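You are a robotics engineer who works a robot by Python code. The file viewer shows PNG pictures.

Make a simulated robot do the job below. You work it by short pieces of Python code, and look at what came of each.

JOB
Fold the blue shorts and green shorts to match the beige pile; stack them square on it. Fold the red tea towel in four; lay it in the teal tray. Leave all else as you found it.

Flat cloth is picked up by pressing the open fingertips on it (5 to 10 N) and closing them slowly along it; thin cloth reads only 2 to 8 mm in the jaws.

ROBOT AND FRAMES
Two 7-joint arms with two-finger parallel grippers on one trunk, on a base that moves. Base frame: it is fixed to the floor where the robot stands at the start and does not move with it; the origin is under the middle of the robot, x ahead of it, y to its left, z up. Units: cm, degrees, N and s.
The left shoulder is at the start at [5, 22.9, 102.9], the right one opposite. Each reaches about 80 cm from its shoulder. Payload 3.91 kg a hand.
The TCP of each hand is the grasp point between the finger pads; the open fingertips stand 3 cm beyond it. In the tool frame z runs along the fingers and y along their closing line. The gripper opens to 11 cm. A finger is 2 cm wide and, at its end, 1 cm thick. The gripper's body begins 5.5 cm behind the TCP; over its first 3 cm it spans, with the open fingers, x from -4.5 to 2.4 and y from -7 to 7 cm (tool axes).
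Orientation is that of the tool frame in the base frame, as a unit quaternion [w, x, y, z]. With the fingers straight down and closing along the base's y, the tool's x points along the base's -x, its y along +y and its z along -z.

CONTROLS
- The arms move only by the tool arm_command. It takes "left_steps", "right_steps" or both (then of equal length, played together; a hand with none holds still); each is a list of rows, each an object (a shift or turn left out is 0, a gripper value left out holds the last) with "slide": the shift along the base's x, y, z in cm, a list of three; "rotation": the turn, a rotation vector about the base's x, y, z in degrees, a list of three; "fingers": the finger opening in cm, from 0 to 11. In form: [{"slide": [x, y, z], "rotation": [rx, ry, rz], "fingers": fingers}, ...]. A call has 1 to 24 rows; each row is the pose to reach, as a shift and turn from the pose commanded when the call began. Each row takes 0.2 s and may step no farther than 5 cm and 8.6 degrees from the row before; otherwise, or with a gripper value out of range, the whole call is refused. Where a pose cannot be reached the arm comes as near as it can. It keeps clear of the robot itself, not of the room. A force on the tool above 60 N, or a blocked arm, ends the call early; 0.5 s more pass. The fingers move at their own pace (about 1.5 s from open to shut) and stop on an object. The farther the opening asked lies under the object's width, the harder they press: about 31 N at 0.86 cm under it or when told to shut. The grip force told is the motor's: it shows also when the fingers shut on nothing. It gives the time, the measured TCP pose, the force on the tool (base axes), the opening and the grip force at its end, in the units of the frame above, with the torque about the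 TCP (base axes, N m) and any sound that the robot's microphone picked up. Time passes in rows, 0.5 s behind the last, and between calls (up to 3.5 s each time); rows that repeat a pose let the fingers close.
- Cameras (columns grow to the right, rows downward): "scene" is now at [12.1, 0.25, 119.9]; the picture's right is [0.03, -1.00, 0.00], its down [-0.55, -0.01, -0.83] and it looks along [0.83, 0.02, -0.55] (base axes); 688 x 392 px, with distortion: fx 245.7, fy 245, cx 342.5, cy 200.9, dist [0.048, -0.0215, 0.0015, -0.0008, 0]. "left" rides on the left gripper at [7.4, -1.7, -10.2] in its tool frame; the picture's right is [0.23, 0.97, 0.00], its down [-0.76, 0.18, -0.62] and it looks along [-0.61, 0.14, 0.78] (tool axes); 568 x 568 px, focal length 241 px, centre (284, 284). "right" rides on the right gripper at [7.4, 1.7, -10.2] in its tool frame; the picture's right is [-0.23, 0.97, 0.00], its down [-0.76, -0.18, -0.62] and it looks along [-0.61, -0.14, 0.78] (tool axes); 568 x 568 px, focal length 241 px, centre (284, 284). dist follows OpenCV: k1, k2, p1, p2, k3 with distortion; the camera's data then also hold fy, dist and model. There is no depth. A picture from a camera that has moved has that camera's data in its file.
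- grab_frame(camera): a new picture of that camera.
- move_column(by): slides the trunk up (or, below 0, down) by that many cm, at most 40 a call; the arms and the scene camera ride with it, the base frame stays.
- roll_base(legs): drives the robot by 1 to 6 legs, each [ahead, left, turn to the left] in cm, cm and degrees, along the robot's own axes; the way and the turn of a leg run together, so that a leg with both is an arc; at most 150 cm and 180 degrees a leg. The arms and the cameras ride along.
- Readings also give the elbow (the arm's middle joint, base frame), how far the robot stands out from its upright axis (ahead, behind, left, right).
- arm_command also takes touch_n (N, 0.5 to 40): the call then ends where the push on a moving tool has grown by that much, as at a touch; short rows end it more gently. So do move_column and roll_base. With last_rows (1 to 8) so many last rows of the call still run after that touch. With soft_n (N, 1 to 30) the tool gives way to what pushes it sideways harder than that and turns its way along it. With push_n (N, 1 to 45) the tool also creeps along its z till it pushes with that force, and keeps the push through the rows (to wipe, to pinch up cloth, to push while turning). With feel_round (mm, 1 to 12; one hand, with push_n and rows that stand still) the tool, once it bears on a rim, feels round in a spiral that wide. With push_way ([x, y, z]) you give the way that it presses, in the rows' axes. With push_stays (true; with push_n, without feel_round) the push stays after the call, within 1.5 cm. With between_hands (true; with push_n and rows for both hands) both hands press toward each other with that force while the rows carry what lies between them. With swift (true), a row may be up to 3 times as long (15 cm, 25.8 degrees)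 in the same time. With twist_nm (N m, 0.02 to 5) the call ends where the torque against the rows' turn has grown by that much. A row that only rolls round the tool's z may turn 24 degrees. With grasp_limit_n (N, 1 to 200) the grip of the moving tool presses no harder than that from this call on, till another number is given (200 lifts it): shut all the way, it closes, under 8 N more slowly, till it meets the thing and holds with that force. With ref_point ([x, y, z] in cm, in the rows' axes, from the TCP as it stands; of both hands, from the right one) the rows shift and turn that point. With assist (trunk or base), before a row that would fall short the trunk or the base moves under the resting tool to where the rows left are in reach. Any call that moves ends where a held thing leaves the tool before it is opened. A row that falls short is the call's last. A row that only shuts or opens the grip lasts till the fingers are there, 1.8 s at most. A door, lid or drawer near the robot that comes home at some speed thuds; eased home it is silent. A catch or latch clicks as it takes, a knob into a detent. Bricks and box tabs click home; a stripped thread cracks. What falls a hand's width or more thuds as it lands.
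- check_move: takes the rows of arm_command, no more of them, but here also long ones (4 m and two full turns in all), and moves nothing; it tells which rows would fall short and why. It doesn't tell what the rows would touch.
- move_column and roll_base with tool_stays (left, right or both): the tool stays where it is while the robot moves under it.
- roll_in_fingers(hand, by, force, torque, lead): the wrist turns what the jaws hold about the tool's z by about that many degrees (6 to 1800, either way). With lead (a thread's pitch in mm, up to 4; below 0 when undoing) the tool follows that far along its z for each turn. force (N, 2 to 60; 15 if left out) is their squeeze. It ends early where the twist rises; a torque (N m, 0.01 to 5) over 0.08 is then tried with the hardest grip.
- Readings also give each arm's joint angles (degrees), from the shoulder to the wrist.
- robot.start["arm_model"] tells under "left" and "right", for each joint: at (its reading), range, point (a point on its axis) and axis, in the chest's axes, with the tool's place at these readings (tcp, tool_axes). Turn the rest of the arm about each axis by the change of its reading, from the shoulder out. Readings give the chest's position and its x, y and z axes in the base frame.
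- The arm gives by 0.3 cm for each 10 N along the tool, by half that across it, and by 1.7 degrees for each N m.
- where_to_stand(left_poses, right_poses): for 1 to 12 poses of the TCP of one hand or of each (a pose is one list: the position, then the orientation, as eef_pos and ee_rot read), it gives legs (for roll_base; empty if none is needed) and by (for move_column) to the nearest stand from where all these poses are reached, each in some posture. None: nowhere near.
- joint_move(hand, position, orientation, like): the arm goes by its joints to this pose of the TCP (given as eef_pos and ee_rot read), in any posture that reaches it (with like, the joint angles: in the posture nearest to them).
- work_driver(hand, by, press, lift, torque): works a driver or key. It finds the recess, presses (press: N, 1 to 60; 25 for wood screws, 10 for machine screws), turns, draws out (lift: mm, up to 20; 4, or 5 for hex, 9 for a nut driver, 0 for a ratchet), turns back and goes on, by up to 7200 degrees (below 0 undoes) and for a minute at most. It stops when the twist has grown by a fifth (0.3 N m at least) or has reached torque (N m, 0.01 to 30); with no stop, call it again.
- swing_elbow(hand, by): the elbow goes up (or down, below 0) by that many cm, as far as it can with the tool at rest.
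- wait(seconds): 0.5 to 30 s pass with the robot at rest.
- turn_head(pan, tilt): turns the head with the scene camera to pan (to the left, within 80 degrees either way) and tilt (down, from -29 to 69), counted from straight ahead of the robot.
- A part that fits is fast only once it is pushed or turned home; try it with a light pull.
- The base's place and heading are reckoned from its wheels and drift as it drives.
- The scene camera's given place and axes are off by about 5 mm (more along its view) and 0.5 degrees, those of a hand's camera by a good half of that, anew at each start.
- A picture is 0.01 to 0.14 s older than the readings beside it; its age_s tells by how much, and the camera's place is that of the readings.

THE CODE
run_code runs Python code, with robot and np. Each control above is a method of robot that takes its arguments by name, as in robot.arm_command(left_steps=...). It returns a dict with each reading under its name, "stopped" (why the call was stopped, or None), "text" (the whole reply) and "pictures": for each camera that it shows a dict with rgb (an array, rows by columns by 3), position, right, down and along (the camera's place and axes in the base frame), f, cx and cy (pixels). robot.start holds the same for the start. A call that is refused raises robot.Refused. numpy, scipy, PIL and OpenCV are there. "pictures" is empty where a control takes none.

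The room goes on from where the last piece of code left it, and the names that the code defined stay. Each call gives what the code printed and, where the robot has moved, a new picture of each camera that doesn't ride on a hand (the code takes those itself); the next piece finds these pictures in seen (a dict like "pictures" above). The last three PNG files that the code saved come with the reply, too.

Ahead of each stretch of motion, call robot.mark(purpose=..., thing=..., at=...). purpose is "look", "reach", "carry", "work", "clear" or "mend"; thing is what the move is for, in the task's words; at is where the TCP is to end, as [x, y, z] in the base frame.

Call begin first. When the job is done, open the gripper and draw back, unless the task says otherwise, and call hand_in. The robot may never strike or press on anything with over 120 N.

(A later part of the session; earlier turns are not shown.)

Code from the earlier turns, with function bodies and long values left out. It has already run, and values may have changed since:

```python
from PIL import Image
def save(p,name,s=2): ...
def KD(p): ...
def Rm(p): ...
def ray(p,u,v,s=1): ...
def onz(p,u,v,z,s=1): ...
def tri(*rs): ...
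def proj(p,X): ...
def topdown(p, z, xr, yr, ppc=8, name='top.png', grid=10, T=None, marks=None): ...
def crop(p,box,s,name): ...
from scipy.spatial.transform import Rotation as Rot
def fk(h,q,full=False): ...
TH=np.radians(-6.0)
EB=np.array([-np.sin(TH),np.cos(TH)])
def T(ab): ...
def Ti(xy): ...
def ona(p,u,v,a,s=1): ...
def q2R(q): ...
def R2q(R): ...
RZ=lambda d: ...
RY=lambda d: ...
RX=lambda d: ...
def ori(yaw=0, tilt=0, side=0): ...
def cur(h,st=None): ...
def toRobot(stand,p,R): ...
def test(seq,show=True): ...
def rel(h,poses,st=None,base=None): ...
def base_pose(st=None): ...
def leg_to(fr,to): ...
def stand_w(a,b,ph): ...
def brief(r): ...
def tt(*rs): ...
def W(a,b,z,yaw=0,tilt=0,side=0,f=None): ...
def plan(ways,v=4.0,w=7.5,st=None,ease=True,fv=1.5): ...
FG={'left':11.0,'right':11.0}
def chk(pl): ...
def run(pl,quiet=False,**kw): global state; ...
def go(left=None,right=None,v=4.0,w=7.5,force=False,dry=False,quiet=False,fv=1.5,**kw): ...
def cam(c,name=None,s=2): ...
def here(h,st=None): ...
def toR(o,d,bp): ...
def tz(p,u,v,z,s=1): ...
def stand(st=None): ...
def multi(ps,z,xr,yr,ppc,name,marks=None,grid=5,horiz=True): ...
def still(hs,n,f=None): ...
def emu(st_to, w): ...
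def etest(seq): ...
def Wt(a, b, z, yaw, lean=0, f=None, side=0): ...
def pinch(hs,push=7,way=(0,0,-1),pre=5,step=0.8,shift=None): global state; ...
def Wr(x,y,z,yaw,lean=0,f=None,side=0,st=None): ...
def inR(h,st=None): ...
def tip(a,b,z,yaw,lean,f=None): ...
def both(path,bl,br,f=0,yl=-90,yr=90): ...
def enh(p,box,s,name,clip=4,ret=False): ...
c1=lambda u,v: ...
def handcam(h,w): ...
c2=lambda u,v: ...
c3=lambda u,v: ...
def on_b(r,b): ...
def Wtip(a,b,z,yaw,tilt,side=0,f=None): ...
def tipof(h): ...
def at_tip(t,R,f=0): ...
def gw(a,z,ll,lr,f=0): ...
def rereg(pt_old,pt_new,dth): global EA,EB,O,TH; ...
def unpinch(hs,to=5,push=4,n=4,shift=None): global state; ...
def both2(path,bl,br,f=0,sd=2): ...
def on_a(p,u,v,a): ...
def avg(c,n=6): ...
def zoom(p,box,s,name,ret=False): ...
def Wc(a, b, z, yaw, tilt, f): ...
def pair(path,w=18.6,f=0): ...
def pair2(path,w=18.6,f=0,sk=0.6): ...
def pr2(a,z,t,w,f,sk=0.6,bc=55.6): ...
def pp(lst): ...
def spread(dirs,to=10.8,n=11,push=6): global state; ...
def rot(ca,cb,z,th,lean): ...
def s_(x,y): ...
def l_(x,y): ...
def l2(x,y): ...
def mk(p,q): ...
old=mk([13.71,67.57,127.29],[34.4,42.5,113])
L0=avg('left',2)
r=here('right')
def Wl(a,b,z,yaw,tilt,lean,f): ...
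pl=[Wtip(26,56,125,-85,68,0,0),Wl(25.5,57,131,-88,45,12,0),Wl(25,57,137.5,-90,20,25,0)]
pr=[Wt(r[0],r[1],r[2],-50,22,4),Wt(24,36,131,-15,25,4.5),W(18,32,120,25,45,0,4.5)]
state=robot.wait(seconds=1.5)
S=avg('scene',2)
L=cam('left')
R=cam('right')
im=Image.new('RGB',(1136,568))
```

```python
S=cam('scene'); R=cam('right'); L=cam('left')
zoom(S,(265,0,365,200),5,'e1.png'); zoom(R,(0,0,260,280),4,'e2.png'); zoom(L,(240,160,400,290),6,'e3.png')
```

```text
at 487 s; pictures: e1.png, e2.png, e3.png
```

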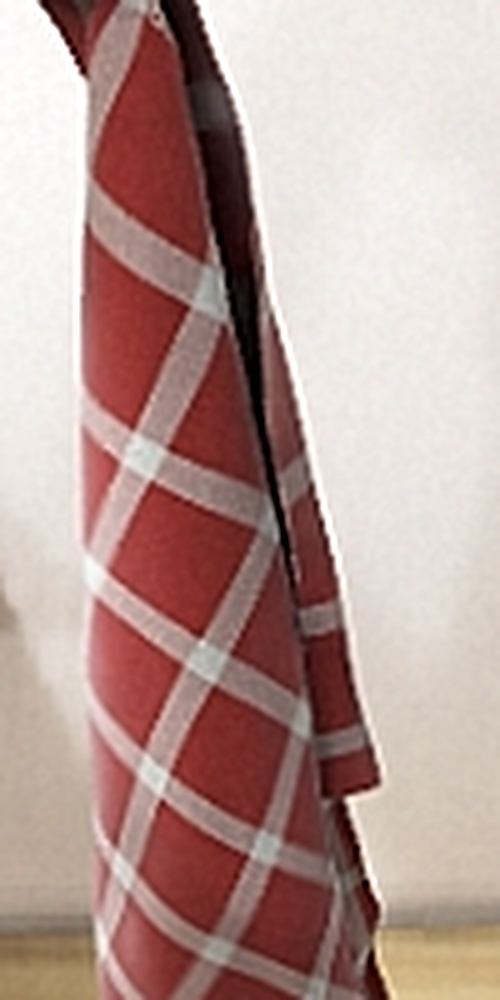

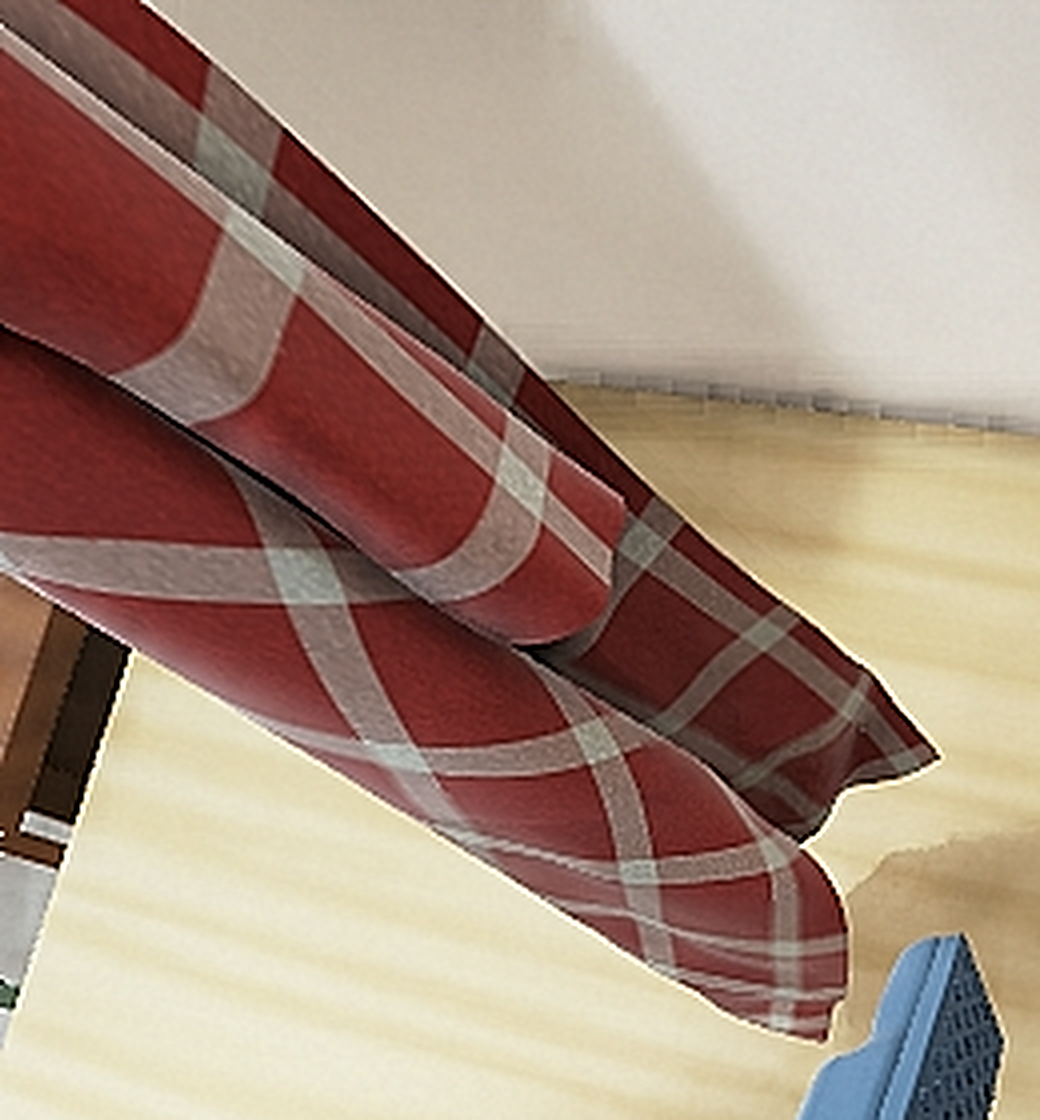

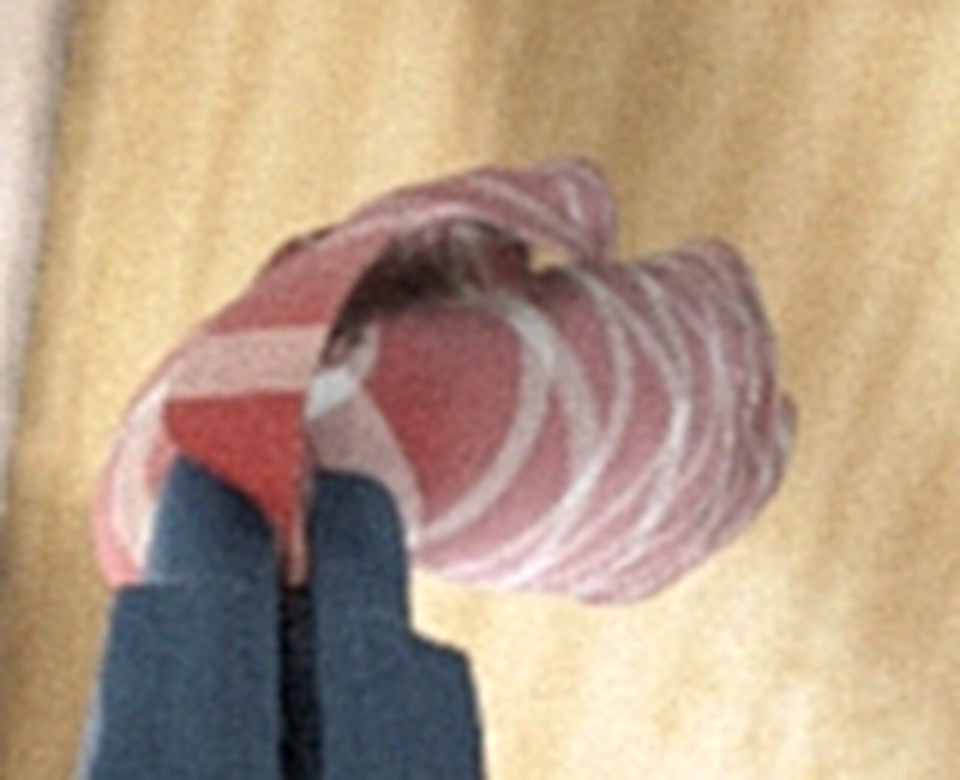

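```python
robot.mark(purpose='mend',thing='red tea towel',at=[*T([26,60]),138.7])
pl=[Wl(26,58.5,137.5,-105,-5,17,0),Wl(27,60.5,137.5,-120,-30,8,0),Wtip(28,62,137,-135,-55,0,0)]
pr=[W(17.5,35,117,30,52,0,4.5),W(17,38.5,114,35,58,0,4.5),W(16.5,42,111,42,65,0,4.5)]
go(left=pl,right=pr,v=3,w=6)
state=robot.wait(seconds=1.5)
S=cam('scene'); save(S,'s.png',2); L=cam('left'); R=cam('right')
im=Image.new('RGB',(1136,568)); im.paste(Image.fromarray(L['rgb']),(0,0)); im.paste(Image.fromarray(R['rgb']),(568,0)); im.save('h.png')
```

```text
stopped None; time 490.7; robot x, y, heading [33.59, 26.46, -3.3]; chest position [33.7, 26.35, 122.01]; stands out [57.0, 30.0, 31.0, 54.0]; 
left ab z [ 26.2  60.2 138.8] F [-0.1, 0.8, 0.8] gap 0.19 grip 31.0 q [142.4, 4.8, -116.0, 70.8, -90.6, 100.0, -87.7] elb [ -3.  73. 146.]
right ab z [ 16.5  42.  111. ] F [0.8, 0.0, 0.1] gap 4.31 grip 0.1 q [81.1, 57.0, -87.6, 136.3, -150.0, 44.0, 61.6] elb [ -4.   1. 119.]
  > left joints allow a turn about the tool's z of: [80.0, -260.0]
  > right joints allow a turn about the tool's z of: [180.0, -260.0]
  > stops so far: 1
at 493 s; pictures: scene, s.png, h.png
```

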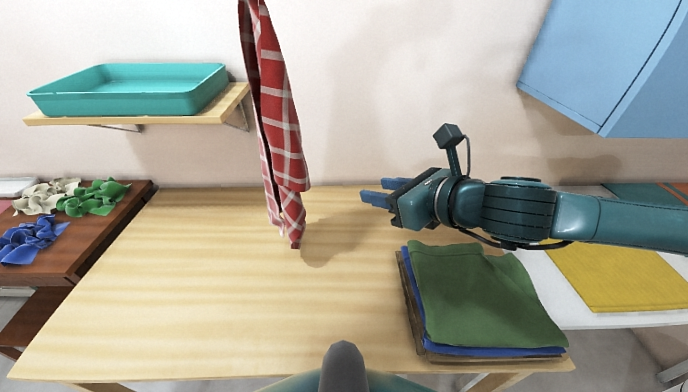

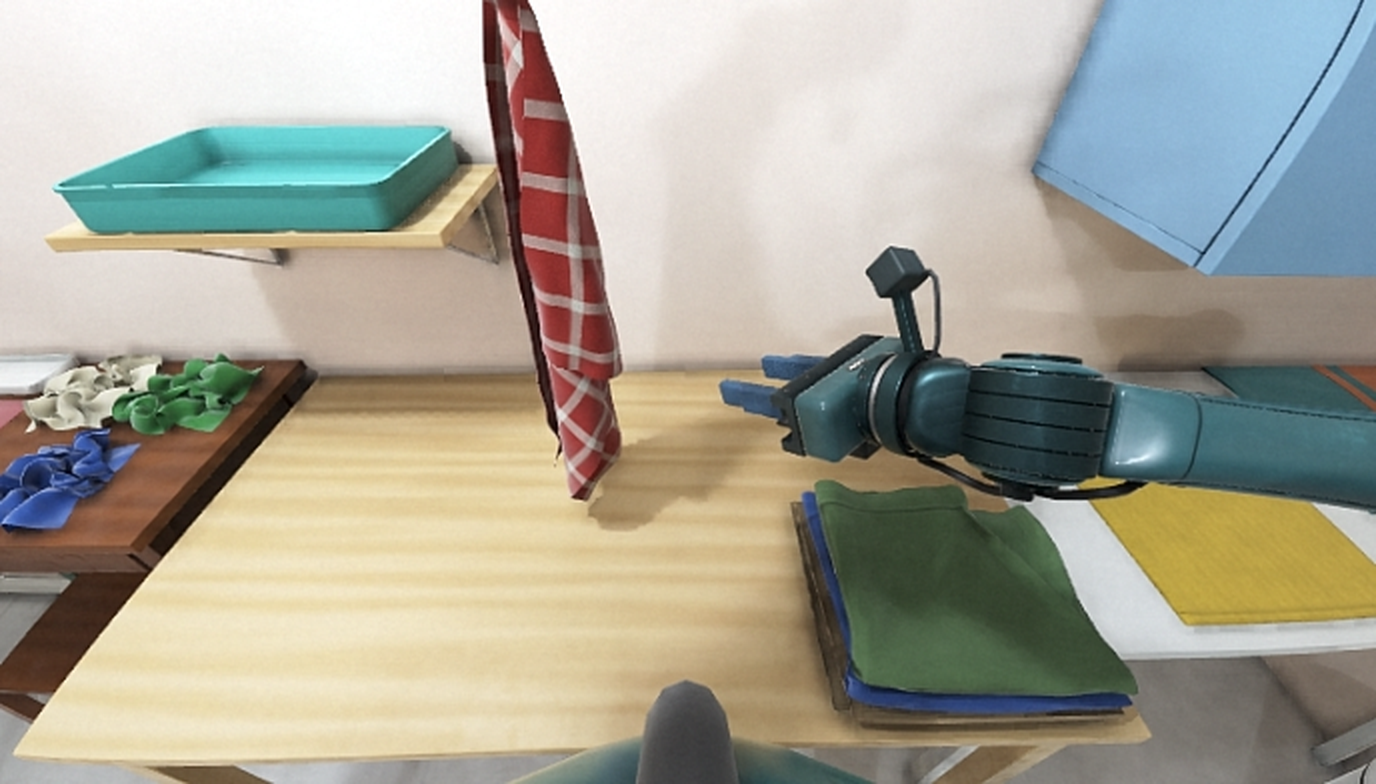

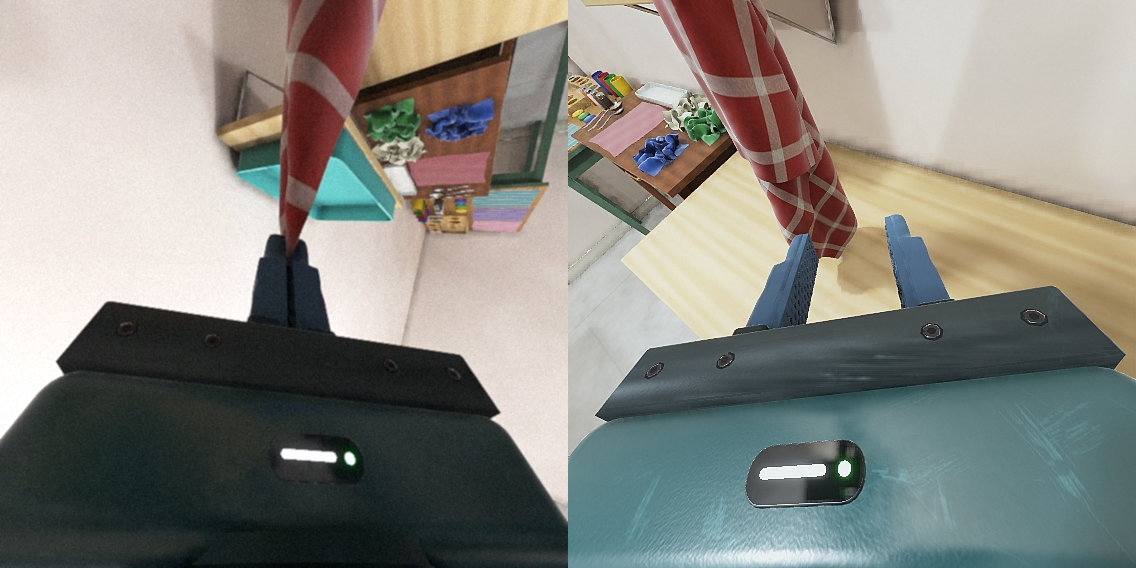

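```python
S=cam('scene'); R=cam('right')
zoom(S,(235,80,335,260),6,'e1.png'); zoom(R,(80,0,310,270),4,'e2.png')
```

```text
at 497 s; pictures: e1.png, e2.png
```

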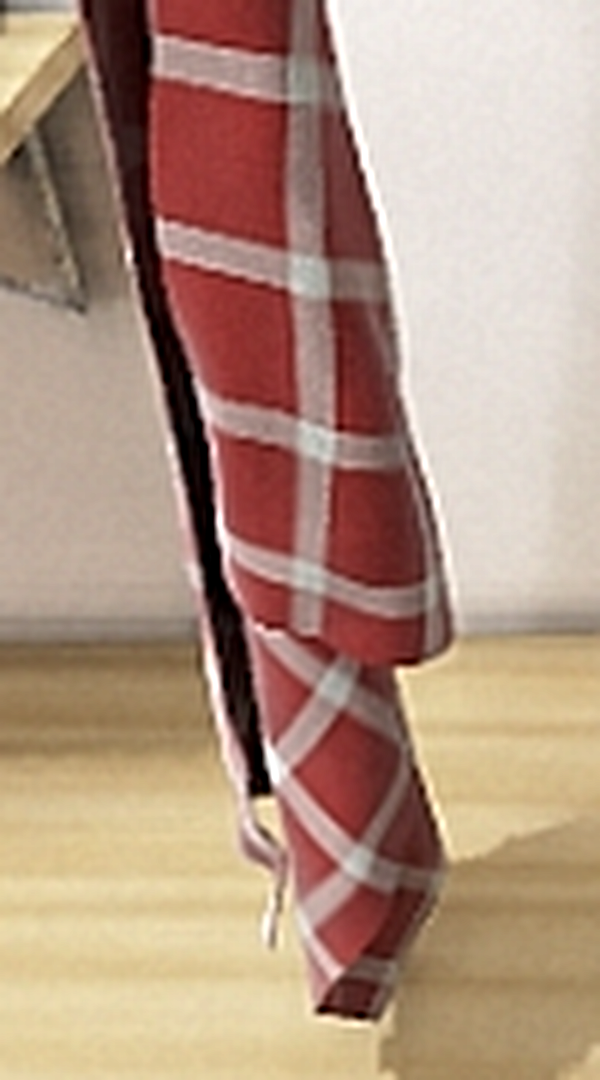

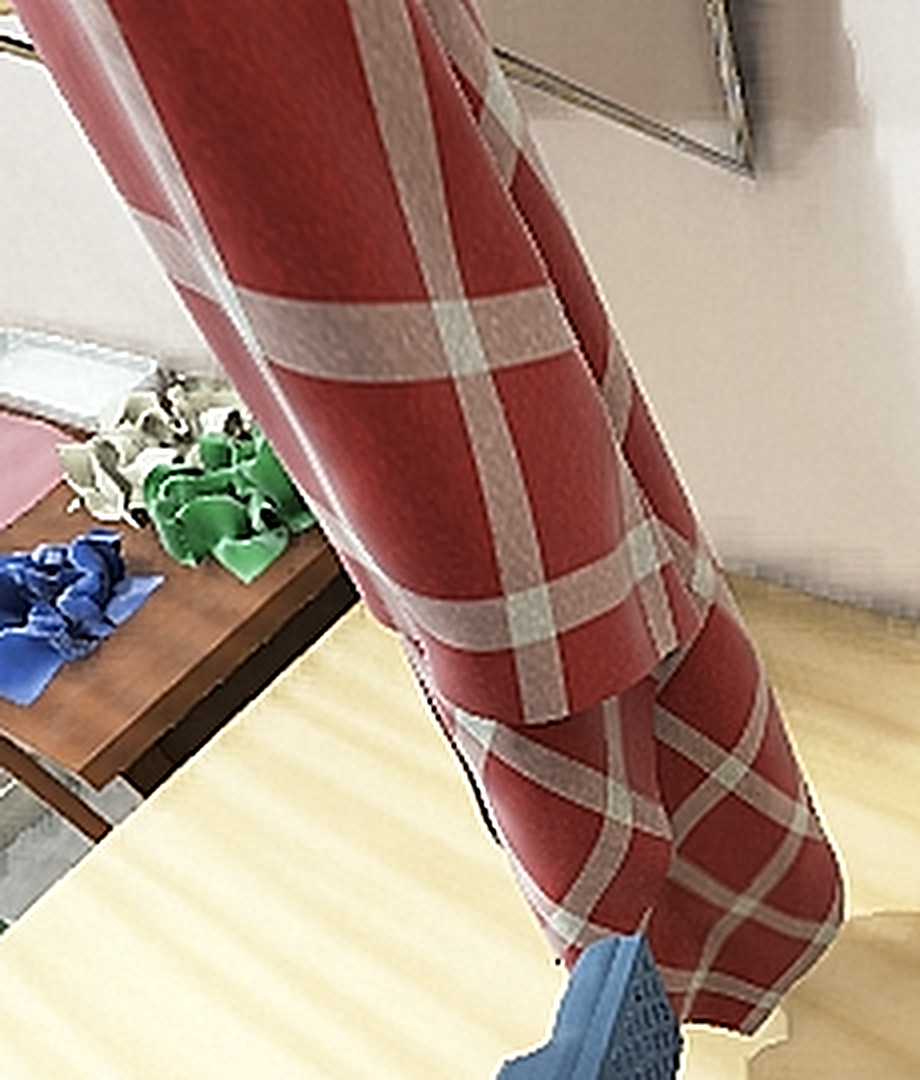

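```python
for z in (89,91,93): print(z,tz(S,235+270/6,80+948/6,z))
b0=tz(S,235+270/6,80+948/6,91)
robot.mark(purpose='reach',thing='red tea towel',at=[*T([b0[0]-1,b0[1]]),93])
go(right=[W(14.5,50,105,30,62,0,4),Wtip(b0[0]-9,b0[1]-2,95,15,62,0,4)],v=3)
S=cam('scene'); R=cam('right'); save(S,'s.png',2); save(R,'h.png',2)
```

```text
89 [23.9 65.2]
91 [22.3 64.5]
93 [20.7 63.8]
CHECK 10 right hand would fall short: row 4, 5, 6, 7, 8, 9, 10 (row 4: joint 5 at its end (1 is at the shoulder); short by 2.9 cm and 3.0 degrees; another posture of the arm reaches the last pose; with assist the robot looks for a place from which the rows are in reach)
Traceback (most recent call last):
  File "code159", line 4, in <module>
    go(right=[W(14.5,50,105,30,62,0,4),Wtip(b0[0]-9,b0[1]-2,95,15,62,0,4)],v=3)
    ~~^^^^^^^^^^^^^^^^^^^^^^^^^^^^^^^^^^^^^^^^^^^^^^^^^^^^^^^^^^^^^^^^^^^^^^^^^
  File "code11", line 57, in go
    if not force: raise RuntimeError('not in reach')
                  ^^^^^^^^^^^^^^^^^^^^^^^^^^^^^^^^^^
RuntimeError: not in reach
at 497 s; pictures: scene
```

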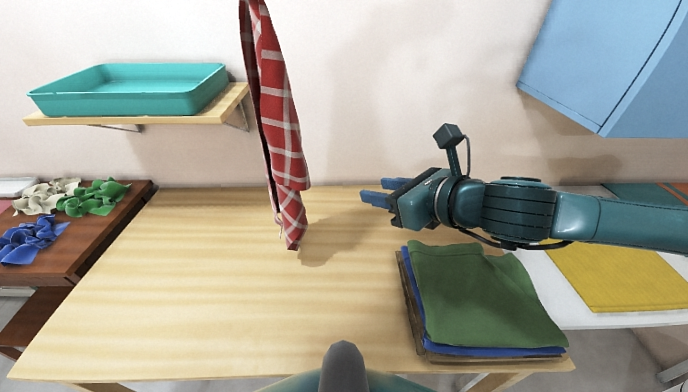

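```python
import inspect
print(brief(state))
print(stand(), FG)
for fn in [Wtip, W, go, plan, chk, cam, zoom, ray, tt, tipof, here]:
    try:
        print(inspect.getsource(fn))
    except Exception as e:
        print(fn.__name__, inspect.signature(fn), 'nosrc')
S0=cam('scene','s0',2)
R0=cam('right','r0',1)
L0=cam('left','l0',1)
```

```text
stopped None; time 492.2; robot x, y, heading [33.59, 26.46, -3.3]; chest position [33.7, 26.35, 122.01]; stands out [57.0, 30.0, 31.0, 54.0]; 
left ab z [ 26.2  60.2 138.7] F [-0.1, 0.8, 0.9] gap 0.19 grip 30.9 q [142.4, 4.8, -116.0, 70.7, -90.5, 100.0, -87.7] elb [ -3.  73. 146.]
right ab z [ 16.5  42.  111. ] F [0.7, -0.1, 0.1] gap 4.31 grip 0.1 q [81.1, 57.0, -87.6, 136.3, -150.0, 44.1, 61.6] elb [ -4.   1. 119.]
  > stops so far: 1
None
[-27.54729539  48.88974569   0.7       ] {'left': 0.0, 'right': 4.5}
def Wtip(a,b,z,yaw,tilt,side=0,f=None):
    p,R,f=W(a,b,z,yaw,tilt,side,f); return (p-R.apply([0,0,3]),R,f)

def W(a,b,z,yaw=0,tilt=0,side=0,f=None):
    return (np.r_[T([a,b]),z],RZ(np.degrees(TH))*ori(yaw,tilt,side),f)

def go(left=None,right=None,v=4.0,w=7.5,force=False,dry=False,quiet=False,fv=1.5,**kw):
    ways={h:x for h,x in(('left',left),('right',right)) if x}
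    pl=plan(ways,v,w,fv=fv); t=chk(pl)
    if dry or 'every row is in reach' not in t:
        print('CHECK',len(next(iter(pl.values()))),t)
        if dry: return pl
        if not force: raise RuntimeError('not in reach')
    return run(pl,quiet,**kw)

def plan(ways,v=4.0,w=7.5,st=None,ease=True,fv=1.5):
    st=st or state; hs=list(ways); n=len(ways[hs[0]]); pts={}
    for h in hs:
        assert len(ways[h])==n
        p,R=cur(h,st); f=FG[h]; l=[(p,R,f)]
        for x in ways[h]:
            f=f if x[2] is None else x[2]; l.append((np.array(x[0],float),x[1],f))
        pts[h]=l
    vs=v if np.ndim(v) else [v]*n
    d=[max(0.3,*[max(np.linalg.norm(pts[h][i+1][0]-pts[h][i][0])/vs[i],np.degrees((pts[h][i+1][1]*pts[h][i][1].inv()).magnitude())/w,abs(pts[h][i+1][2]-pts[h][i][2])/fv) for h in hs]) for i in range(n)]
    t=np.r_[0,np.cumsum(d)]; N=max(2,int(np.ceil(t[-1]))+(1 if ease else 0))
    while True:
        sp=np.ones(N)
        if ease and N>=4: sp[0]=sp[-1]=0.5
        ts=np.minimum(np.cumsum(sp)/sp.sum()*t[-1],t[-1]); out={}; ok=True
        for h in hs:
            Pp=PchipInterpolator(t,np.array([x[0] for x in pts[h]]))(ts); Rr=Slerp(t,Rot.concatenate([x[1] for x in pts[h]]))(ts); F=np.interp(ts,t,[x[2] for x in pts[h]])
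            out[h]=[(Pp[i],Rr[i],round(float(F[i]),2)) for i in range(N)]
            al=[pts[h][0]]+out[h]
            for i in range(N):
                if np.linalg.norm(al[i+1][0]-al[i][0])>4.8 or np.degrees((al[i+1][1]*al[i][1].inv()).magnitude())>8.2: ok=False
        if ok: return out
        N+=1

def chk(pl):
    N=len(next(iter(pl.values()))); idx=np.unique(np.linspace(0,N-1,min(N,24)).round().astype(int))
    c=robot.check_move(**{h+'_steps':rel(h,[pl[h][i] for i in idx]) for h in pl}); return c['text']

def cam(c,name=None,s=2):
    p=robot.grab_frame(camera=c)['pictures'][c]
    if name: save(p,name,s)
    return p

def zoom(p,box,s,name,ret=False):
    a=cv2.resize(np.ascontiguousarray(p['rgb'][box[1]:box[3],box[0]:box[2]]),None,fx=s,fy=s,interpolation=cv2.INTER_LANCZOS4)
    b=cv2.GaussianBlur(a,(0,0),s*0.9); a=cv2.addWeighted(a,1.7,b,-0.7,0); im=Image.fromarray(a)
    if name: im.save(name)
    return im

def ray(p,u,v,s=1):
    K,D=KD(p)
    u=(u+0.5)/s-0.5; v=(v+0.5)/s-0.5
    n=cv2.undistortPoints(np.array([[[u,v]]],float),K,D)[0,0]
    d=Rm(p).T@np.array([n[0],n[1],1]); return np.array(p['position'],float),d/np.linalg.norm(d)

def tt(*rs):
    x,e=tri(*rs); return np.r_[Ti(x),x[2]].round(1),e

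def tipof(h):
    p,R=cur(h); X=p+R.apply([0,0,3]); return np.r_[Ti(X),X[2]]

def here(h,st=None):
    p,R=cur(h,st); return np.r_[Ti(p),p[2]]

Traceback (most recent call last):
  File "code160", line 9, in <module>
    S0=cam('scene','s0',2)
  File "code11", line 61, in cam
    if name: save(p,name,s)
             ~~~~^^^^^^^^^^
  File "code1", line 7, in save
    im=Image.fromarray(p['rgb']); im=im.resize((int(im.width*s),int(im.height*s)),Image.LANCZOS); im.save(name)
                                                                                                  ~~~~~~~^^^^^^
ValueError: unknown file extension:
at 497 s; pictures: none, as the robot has not moved
```

```python
S0=cam('scene','s0.png',2)
R0=cam('right','r0.png',1.5)
L0=cam('left','l0.png',1.2)
```

```text
at 497 s; pictures: s0.png, r0.png, l0.png
```

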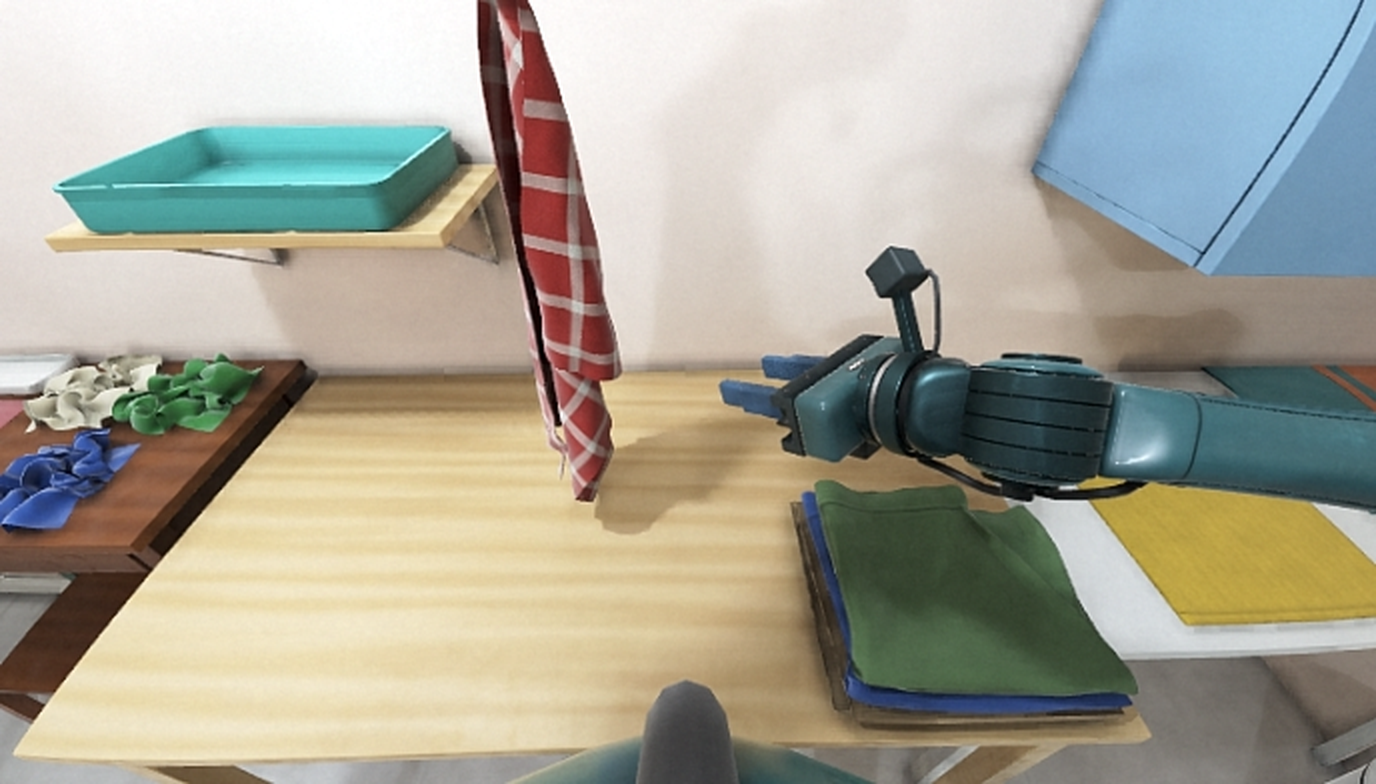

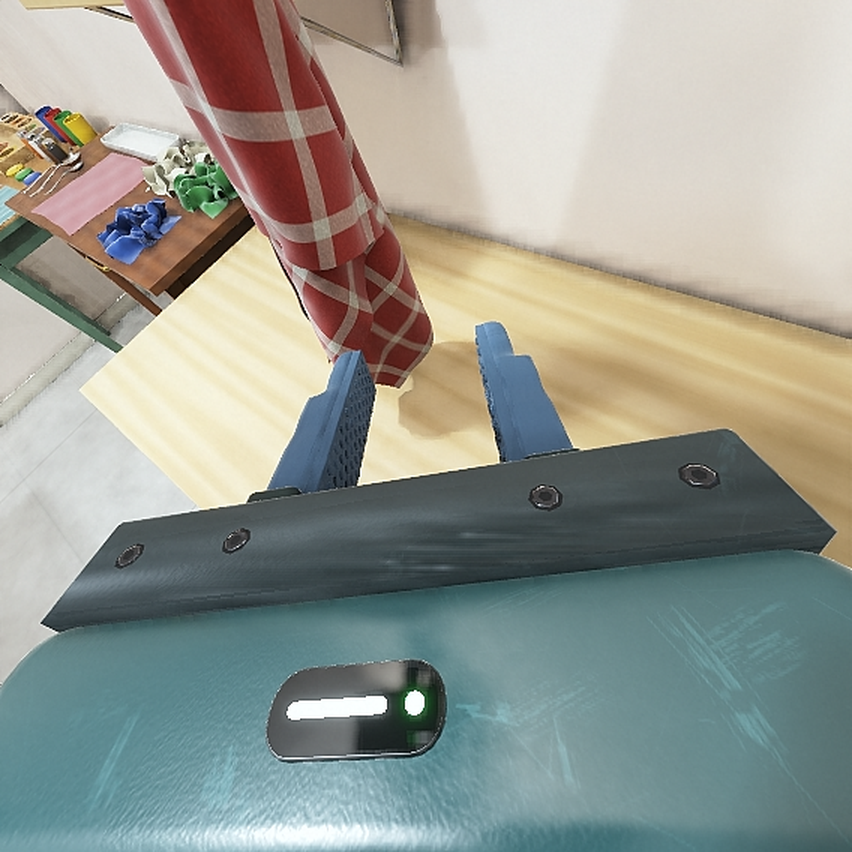

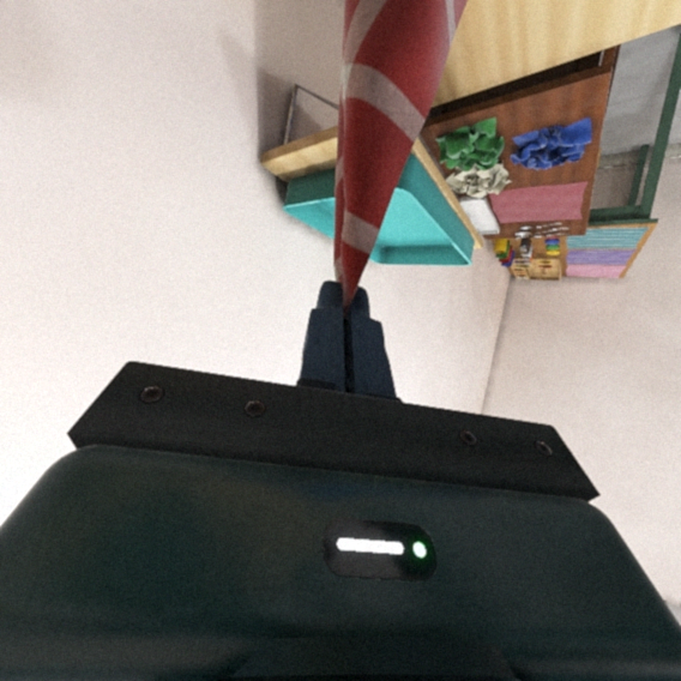

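```python
SA=avg('scene',6)
zoom(SA,(240,150,340,270),8,'z1.png')
zoom(SA,(220,0,340,160),6,'z2.png')
print(SA['position'],np.r_[Ti(SA['position']),SA['position'][2]])
```

```text
[ 45.24  25.68 137.73] [-15.87126416  48.92430865 137.73      ]
at 497 s; pictures: z1.png, z2.png
```

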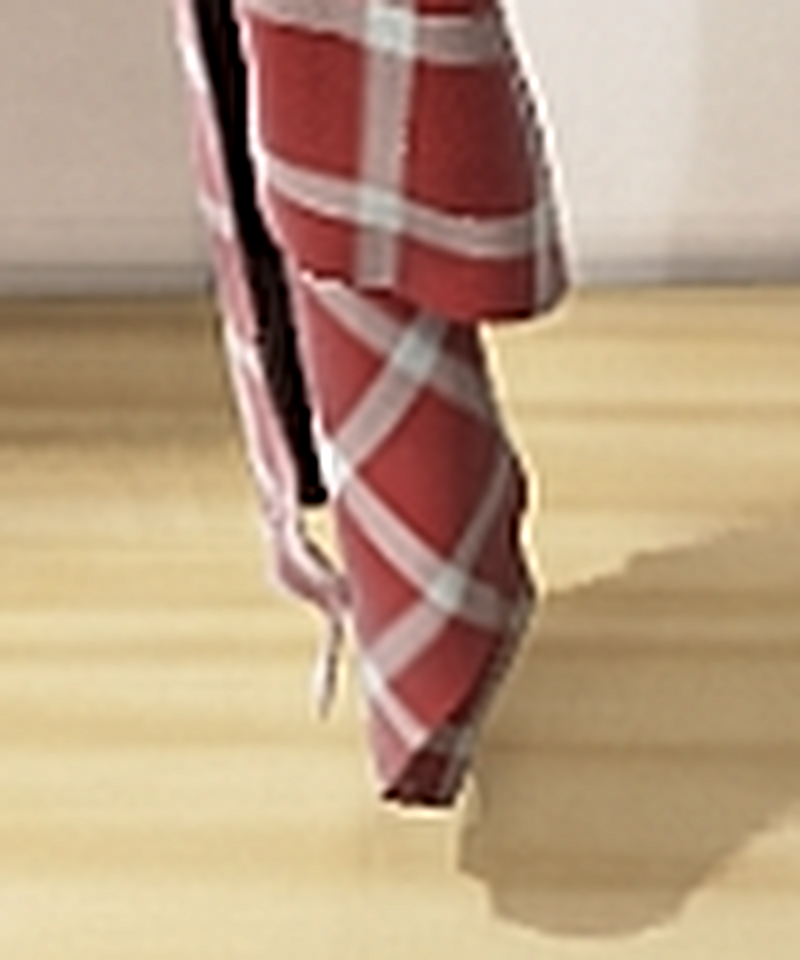

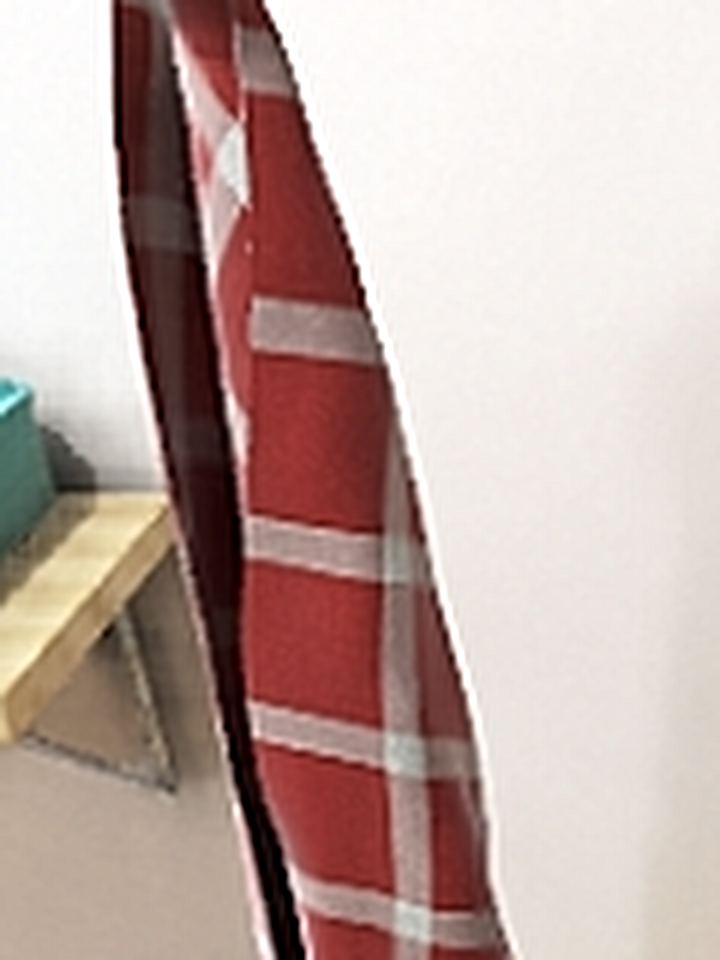

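```python
am=robot.start['arm_model']
for h in am:
    try:
        print(h,[j['range'] for j in am[h]['joints']])
    except Exception as e:
        print(h,am[h].keys() if hasattr(am[h],'keys') else type(am[h])); break
for db in (0,-17):
  for yaw,tilt in [(22,35),(22,45),(22,60),(35,45),(35,60),(35,75),(22,80)]:
    d=np.array([np.cos(np.radians(yaw)),np.sin(np.radians(yaw))])
    tgt=np.array([24,65+db])
    pre=tgt-9*d
    pl=plan({'right':[Wtip(pre[0],pre[1],96,yaw,tilt,0,4),Wtip(tgt[0],tgt[1],92,yaw,tilt,0,4)]})
    print(db,yaw,tilt,chk(pl)[:230])
```

```text
left dict_keys(['at', 'range', 'point', 'axis', 'slides', 'tcp', 'tool_axes'])
Traceback (most recent call last):
  File "code163", line 12, in <module>
    pl=plan({'right':[Wtip(pre[0],pre[1],96,yaw,tilt,0,4),Wtip(tgt[0],tgt[1],92,yaw,tilt,0,4)]})
                      ~~~~^^^^^^^^^^^^^^^^^^^^^^^^^^^^^^^
  File "code61", line 4, in Wtip
    p,R,f=W(a,b,z,yaw,tilt,side,f); return (p-R.apply([0,0,3]),R,f)
          ~^^^^^^^^^^^^^^^^^^^^^^^
  File "code11", line 13, in W
    return (np.r_[T([a,b]),z],RZ(np.degrees(TH))*ori(yaw,tilt,side),f)
                                                 ~~~^^^^^^^^^^^^^^^
  File "code7", line 8, in ori
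    return RZ(yaw)*RX(side)*RY(-tilt)*R0
           ~~~~~~~~~~~~~~~~~~~~~~~~~~^~~
TypeError: Argument 'other' has incorrect type (expected scipy.spatial.transform._rotation.Rotation, got dict)
at 497 s; pictures: none, as the robot has not moved
```

```python
R0=Rot.from_euler('x',180,degrees=True)
print(np.degrees((W(0,0,0,42,65)[1]*cur('right')[1].inv()).magnitude()), np.degrees((W(0,0,0,-135,-55)[1]*cur('left')[1].inv()).magnitude()))
for h in am: print(h,am[h]['range'])
for db in (0,-17):
  for yaw,tilt in [(22,35),(22,45),(22,60),(35,45),(35,60),(35,75),(22,80)]:
    d=np.array([np.cos(np.radians(yaw)),np.sin(np.radians(yaw))])
    tgt=np.array([24,65+db])
    pre=tgt-9*d
    pl=plan({'right':[Wtip(pre[0],pre[1],96,yaw,tilt,0,4),Wtip(tgt[0],tgt[1],92,yaw,tilt,0,4)]})
    print(db,yaw,tilt,chk(pl)[:230])
```

```text
0.23570194167217806 0.282498533403915
left [[-66.0, 170.0], [-23.0, 147.0], [-147.0, 147.0], [2.0, 144.0], [-164.0, 164.0], [-115.0, 115.0], [-172.0, 172.0]]
right [[-66.0, 170.0], [-23.0, 147.0], [-147.0, 147.0], [2.0, 144.0], [-164.0, 164.0], [-115.0, 115.0], [-172.0, 172.0]]
0 22 35 every row is in reach
0 22 45 every row is in reach
0 22 60 right hand would fall short: row 3, 4, 5, 6, 7, 8, 9, 10 (row 3: joint 5 at its end (1 is at the shoulder); short by 3.7 cm and 3.0 degrees; another posture of the arm reaches the last pose; with assist the robot looks for a place
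0 35 45 every row is in reach
0 35 60 right hand would fall short: row 3, 4, 5, 6, 7, 8, 9 (row 3: joint 5 at its end (1 is at the shoulder); short by 1.6 cm and 1.0 degrees; another posture of the arm reaches the last pose; with assist the robot looks for a place fro
0 35 75 right hand would fall short: row 3, 4, 5, 6, 7, 8, 9 (row 3: joint 5 at its end (1 is at the shoulder); short by 3.1 cm and 2.0 degrees; another posture of the arm reaches the last pose; with assist the robot looks for a place fro
0 22 80 right hand would fall short: row 2, 3, 4, 5, 6, 7, 8, 9, 10 (row 2: joint 5 at its end (1 is at the shoulder); short by 1.1 cm and 1.0 degrees; another posture of the arm reaches the last pose; with assist the robot looks for a pl
-17 22 35 every row is in reach
-17 22 45 every row is in reach
-17 22 60 right hand would fall short: row 3, 4, 5, 6, 7 (row 3: joint 5 at its end (1 is at the shoulder); short by 3.7 cm and 6.0 degrees; another posture of the arm reaches the last pose; with assist the robot looks for a place from whic
-17 35 45 every row is in reach
-17 35 60 right hand would fall short: row 7 (row 7: joint 5 at its end (1 is at the shoulder); short by 0.4 cm and 0.0 degrees; another posture of the arm reaches the last pose; with assist the robot looks for a place from which the rows a
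-17 35 75 every row is in reach
-17 22 80 right hand would fall short: row 3, 4, 5, 6, 7, 8 (row 3: the arm would meet the robot's body; short by 1.8 cm and 3.0 degrees; another posture of the arm reaches the last pose; with assist the robot looks for a place from which t
at 497 s; pictures: scene
```

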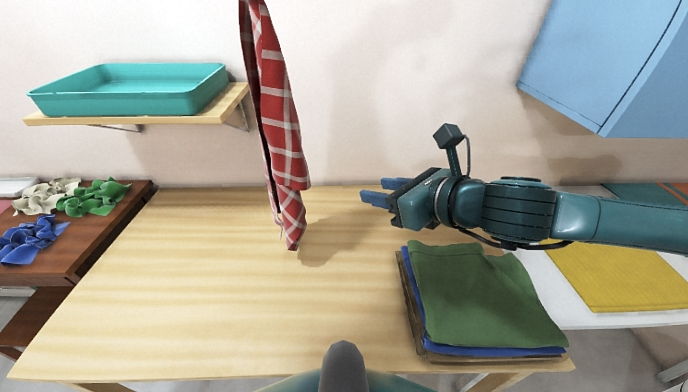

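```python
pl=go(right=[Wtip(13,41.5,96.5,33,72,0,3.6)],v=3.5,dry=True)
print(robot.check_move(left_steps=[dict(slide=[*(-18*EB),0])])['text'])
```

```text
CHECK 6 every row is in reach
left hand would fall short: row 1 (row 1: the arm would meet the robot's body; short by 5.3 cm and 0.0 degrees; no clear posture reaches the last pose from here; it does with the base 0.0 cm ahead and -10.0 to the left; it does with the tool turned by [-13.0, -11.0, -25.0] degrees about the base axes; with assist the robot looks for a place from which the rows are in reach)
at 497 s; pictures: scene
```

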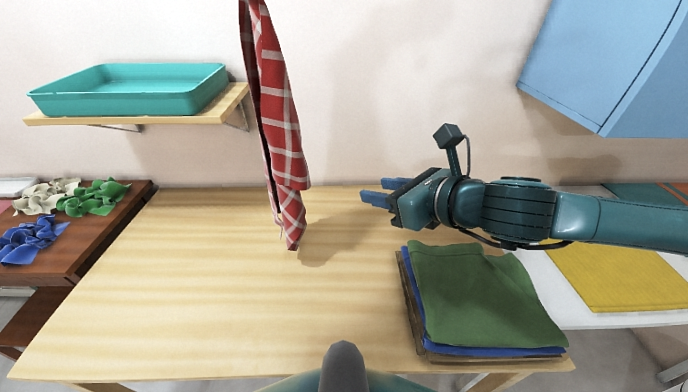

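```python
for d in (9,11,12): print(d,robot.check_move(left_steps=[dict(slide=[*(-d*EB),0])])['text'][:120])
db=-11
for yaw,tilt in [(25,50),(30,55),(35,60),(35,70),(35,80),(40,70),(28,70)]:
    d=np.array([np.cos(np.radians(yaw)),np.sin(np.radians(yaw))])
    tgt=np.array([24,65+db]); pre=tgt-10*d
    pl=plan({'right':[Wtip(pre[0],pre[1],96,yaw,tilt,0,4),Wtip(tgt[0],tgt[1],92,yaw,tilt,0,4)]})
    print(db,yaw,tilt,chk(pl)[:170])
```

```text
9 every row is in reach
11 every row is in reach
12 every row is in reach
-11 25 50 right hand would fall short: row 3 (row 3: joint 5 at its end (1 is at the shoulder); short by 0.8 cm and 1.0 degrees; another posture of the arm reaches the last pose; w
-11 30 55 right hand would fall short: row 3, 4, 5, 6, 7, 8 (row 3: joint 5 at its end (1 is at the shoulder); short by 1.3 cm and 1.0 degrees; another posture of the arm reaches t
-11 35 60 right hand would fall short: row 4, 5, 6, 7, 8 (row 4: joint 5 at its end (1 is at the shoulder); short by 2.7 cm and 2.0 degrees; another posture of the arm reaches the 
-11 35 70 right hand would fall short: row 4, 5, 6, 7, 8 (row 4: the arm would meet the robot's body; short by 1.0 cm and 1.0 degrees; another posture of the arm reaches the last p
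-11 35 80 right hand would fall short: row 6, 7, 8 (row 6: the arm would meet the robot's body; short by 2.7 cm and 0.0 degrees; another posture of the arm reaches the last pose; w
-11 40 70 every row is in reach
-11 28 70 right hand would fall short: row 3, 4, 5, 6, 7, 8 (row 3: joint 5 at its end (1 is at the shoulder); short by 3.5 cm and 3.0 degrees; another posture of the arm reaches t
at 497 s; pictures: scene
```

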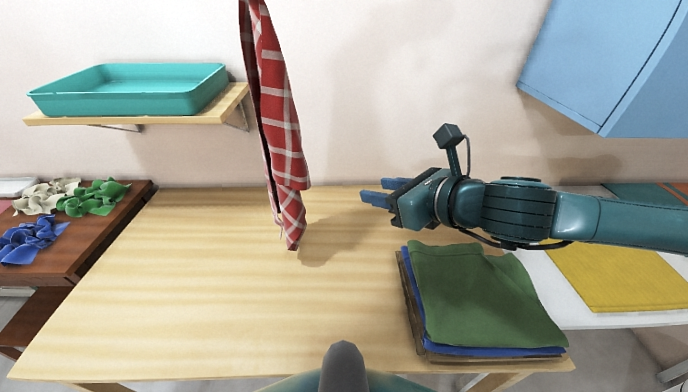

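```python
for yaw,tilt in [(-110,-55),(-110,-45),(-105,-45)]:
    for db in (0,-11):
        pl=plan({'left':[Wtip(28,62+db,137,yaw,tilt,0,0)]})
        print(yaw,tilt,db,chk(pl)[:200])
for db in (0,-11):
  for yaw,tilt in [(45,70),(45,80),(50,75)]:
    d=np.array([np.cos(np.radians(yaw)),np.sin(np.radians(yaw))])
    tgt=np.array([23.5,63.5+db]); pre=tgt-11*d
    pl=plan({'right':[Wtip(pre[0],pre[1],96,yaw,tilt,0,4),Wtip(tgt[0],tgt[1],92,yaw,tilt,0,4)]})
    print(db,yaw,tilt,chk(pl)[:170])
```

```text
-110 -55 0 every row is in reach
-110 -55 -11 left hand would fall short: row 4, 5 (row 4: the arm is stretched; short by 2.9 cm and 6.0 degrees; no clear posture reaches the last pose from here; it does with the base 7.1 cm ahead and -7.1 to the
-110 -45 0 every row is in reach
-110 -45 -11 left hand would fall short: row 4, 5 (row 4: joint 6 at its end (1 is at the shoulder); short by 2.8 cm and 7.0 degrees; no clear posture reaches the last pose from here; it does with the base 7.1 cm 
-105 -45 0 every row is in reach
-105 -45 -11 left hand would fall short: row 4, 5, 6 (row 4: the arm would meet the robot's body; short by 1.4 cm and 4.0 degrees; no clear posture reaches the last pose from here; it does with the base 14.1 cm ah
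0 45 70 right hand would fall short: row 5, 6, 7, 8, 9 (row 5: the arm would meet the robot's body; short by 0.9 cm and 0.0 degrees; another posture of the arm reaches the last p
0 45 80 right hand would fall short: row 7, 8, 9 (row 7: the arm would meet the robot's body; short by 2.6 cm and 0.0 degrees; another posture of the arm reaches the last pose; w
0 50 75 every row is in reach
-11 45 70 every row is in reach
-11 45 80 every row is in reach
-11 50 75 every row is in reach
at 497 s; pictures: scene
```

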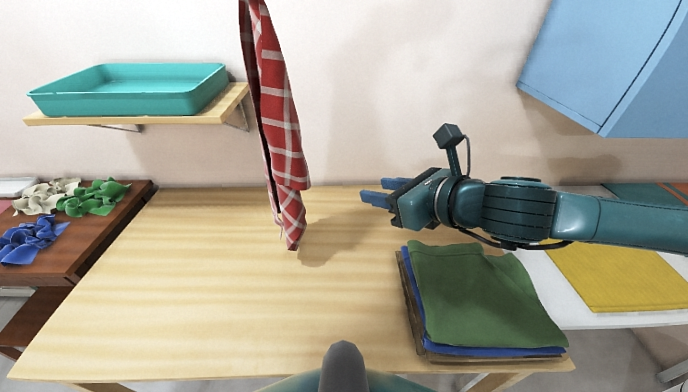

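```python
robot.mark(purpose='reach',thing='red tea towel',at=[*T([14,52]),96])
go(left=[Wtip(28,62,137,-107,-49,0,0)],right=[Wtip(14,52,96,50,75,0,3.6)],v=2.6,w=4)
SA=avg('scene',4); RA=avg('right',3)
zoom(SA,(240,150,360,280),7,'z1.png'); save(RA,'r0.png',1.6)
```

```text
stopped None; time 499.4; robot x, y, heading [33.59, 26.46, -3.3]; chest position [33.69, 26.36, 122.03]; stands out [59.0, 30.0, 30.0, 44.0]; 
left ab z [ 27.3  59.9 139. ] F [-0.1, 0.8, 0.8] gap 0.19 grip 31.2 q [133.0, -15.4, -130.7, 28.6, -79.4, 115.3, -90.2] elb [ -0.  62. 141.]
right ab z [12.1 49.8 96.7] F [0.6, 0.1, -0.1] gap 3.72 grip 0.1 q [8.3, 29.7, -45.7, 124.7, -164.1, 32.3, 11.9] elb [-17.  12.  95.]
  > left joints allow a turn about the tool's z of: [80.0, -260.0]
  > right joints allow a turn about the tool's z of: [90.0, -180.0]
  > stops so far: 1
at 500 s; pictures: scene, z1.png, r0.png
```

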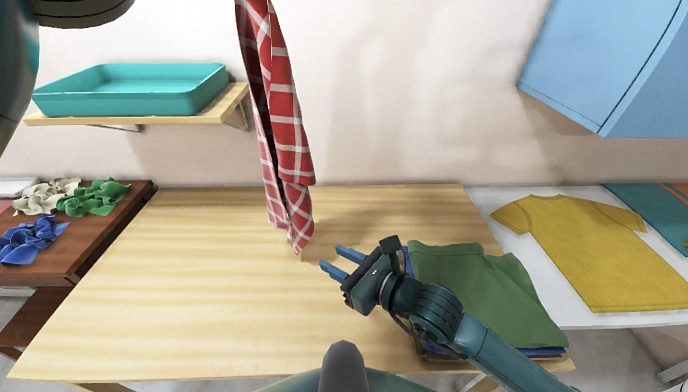

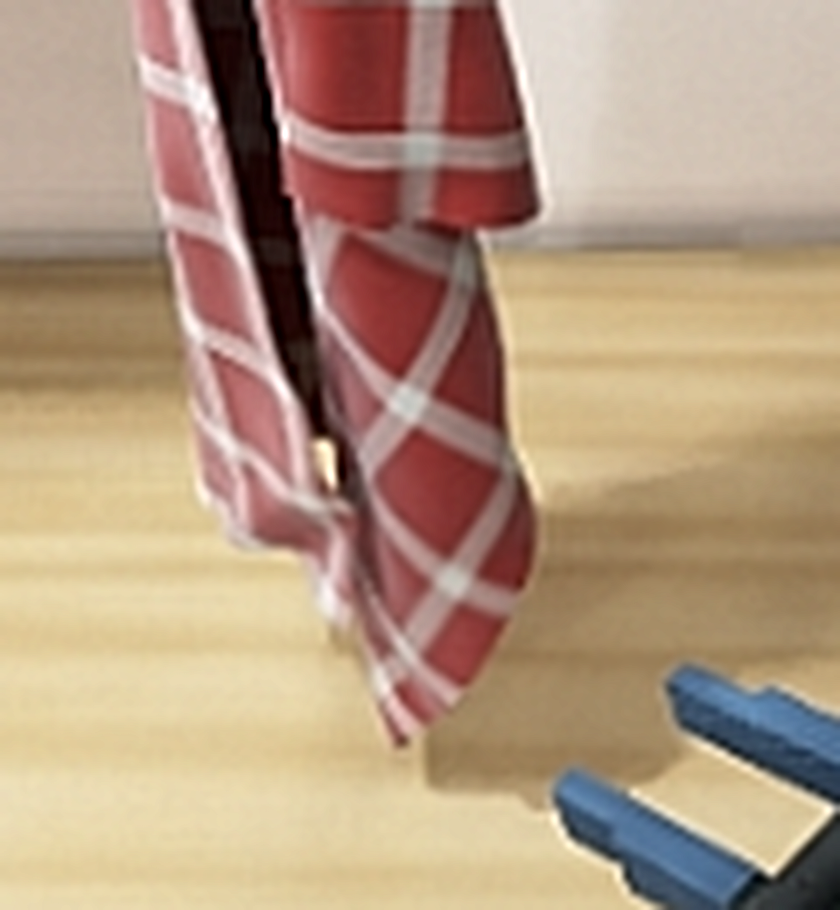

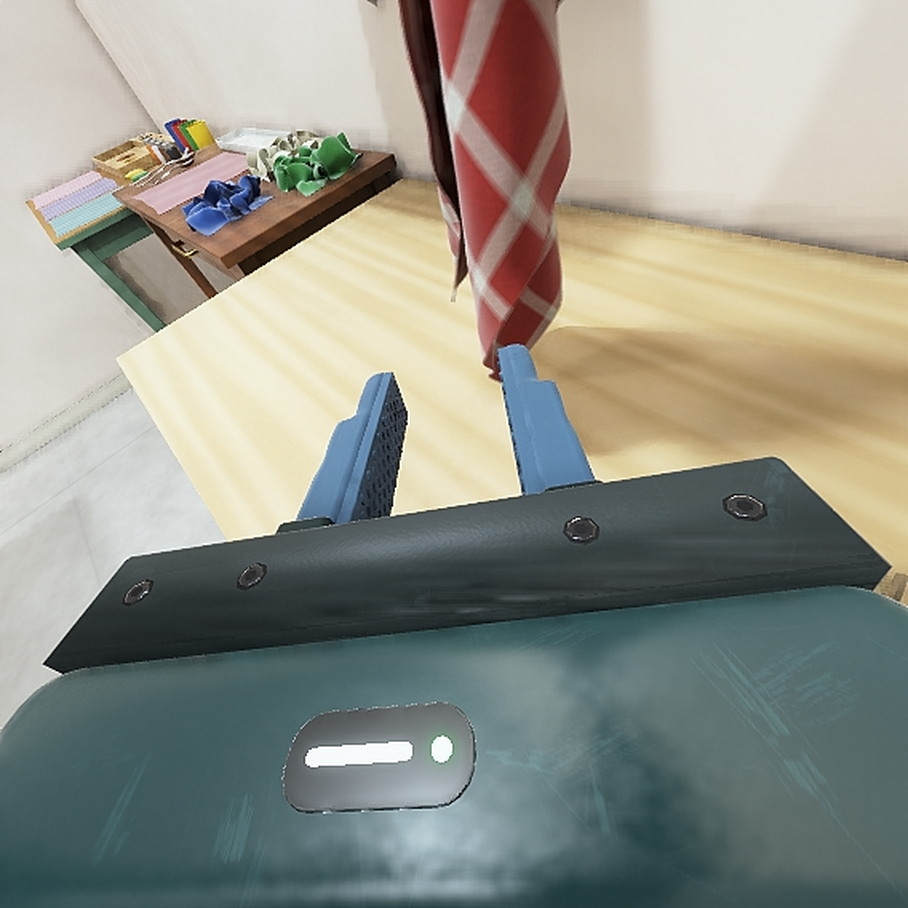

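```python
SA=avg('scene',4); RA=avg('right',4)
zoom(SA,(260,190,320,265),12,'z1.png'); zoom(RA,(245,60,345,245),6,'z2.png')
print(np.r_[Ti(RA['position']),RA['position'][2]],tipof('right'))
```

```text
[  8.3766314   42.49008289 106.67      ] [13.96959532 52.00419148 95.92379807]
at 500 s; pictures: z1.png, z2.png
```

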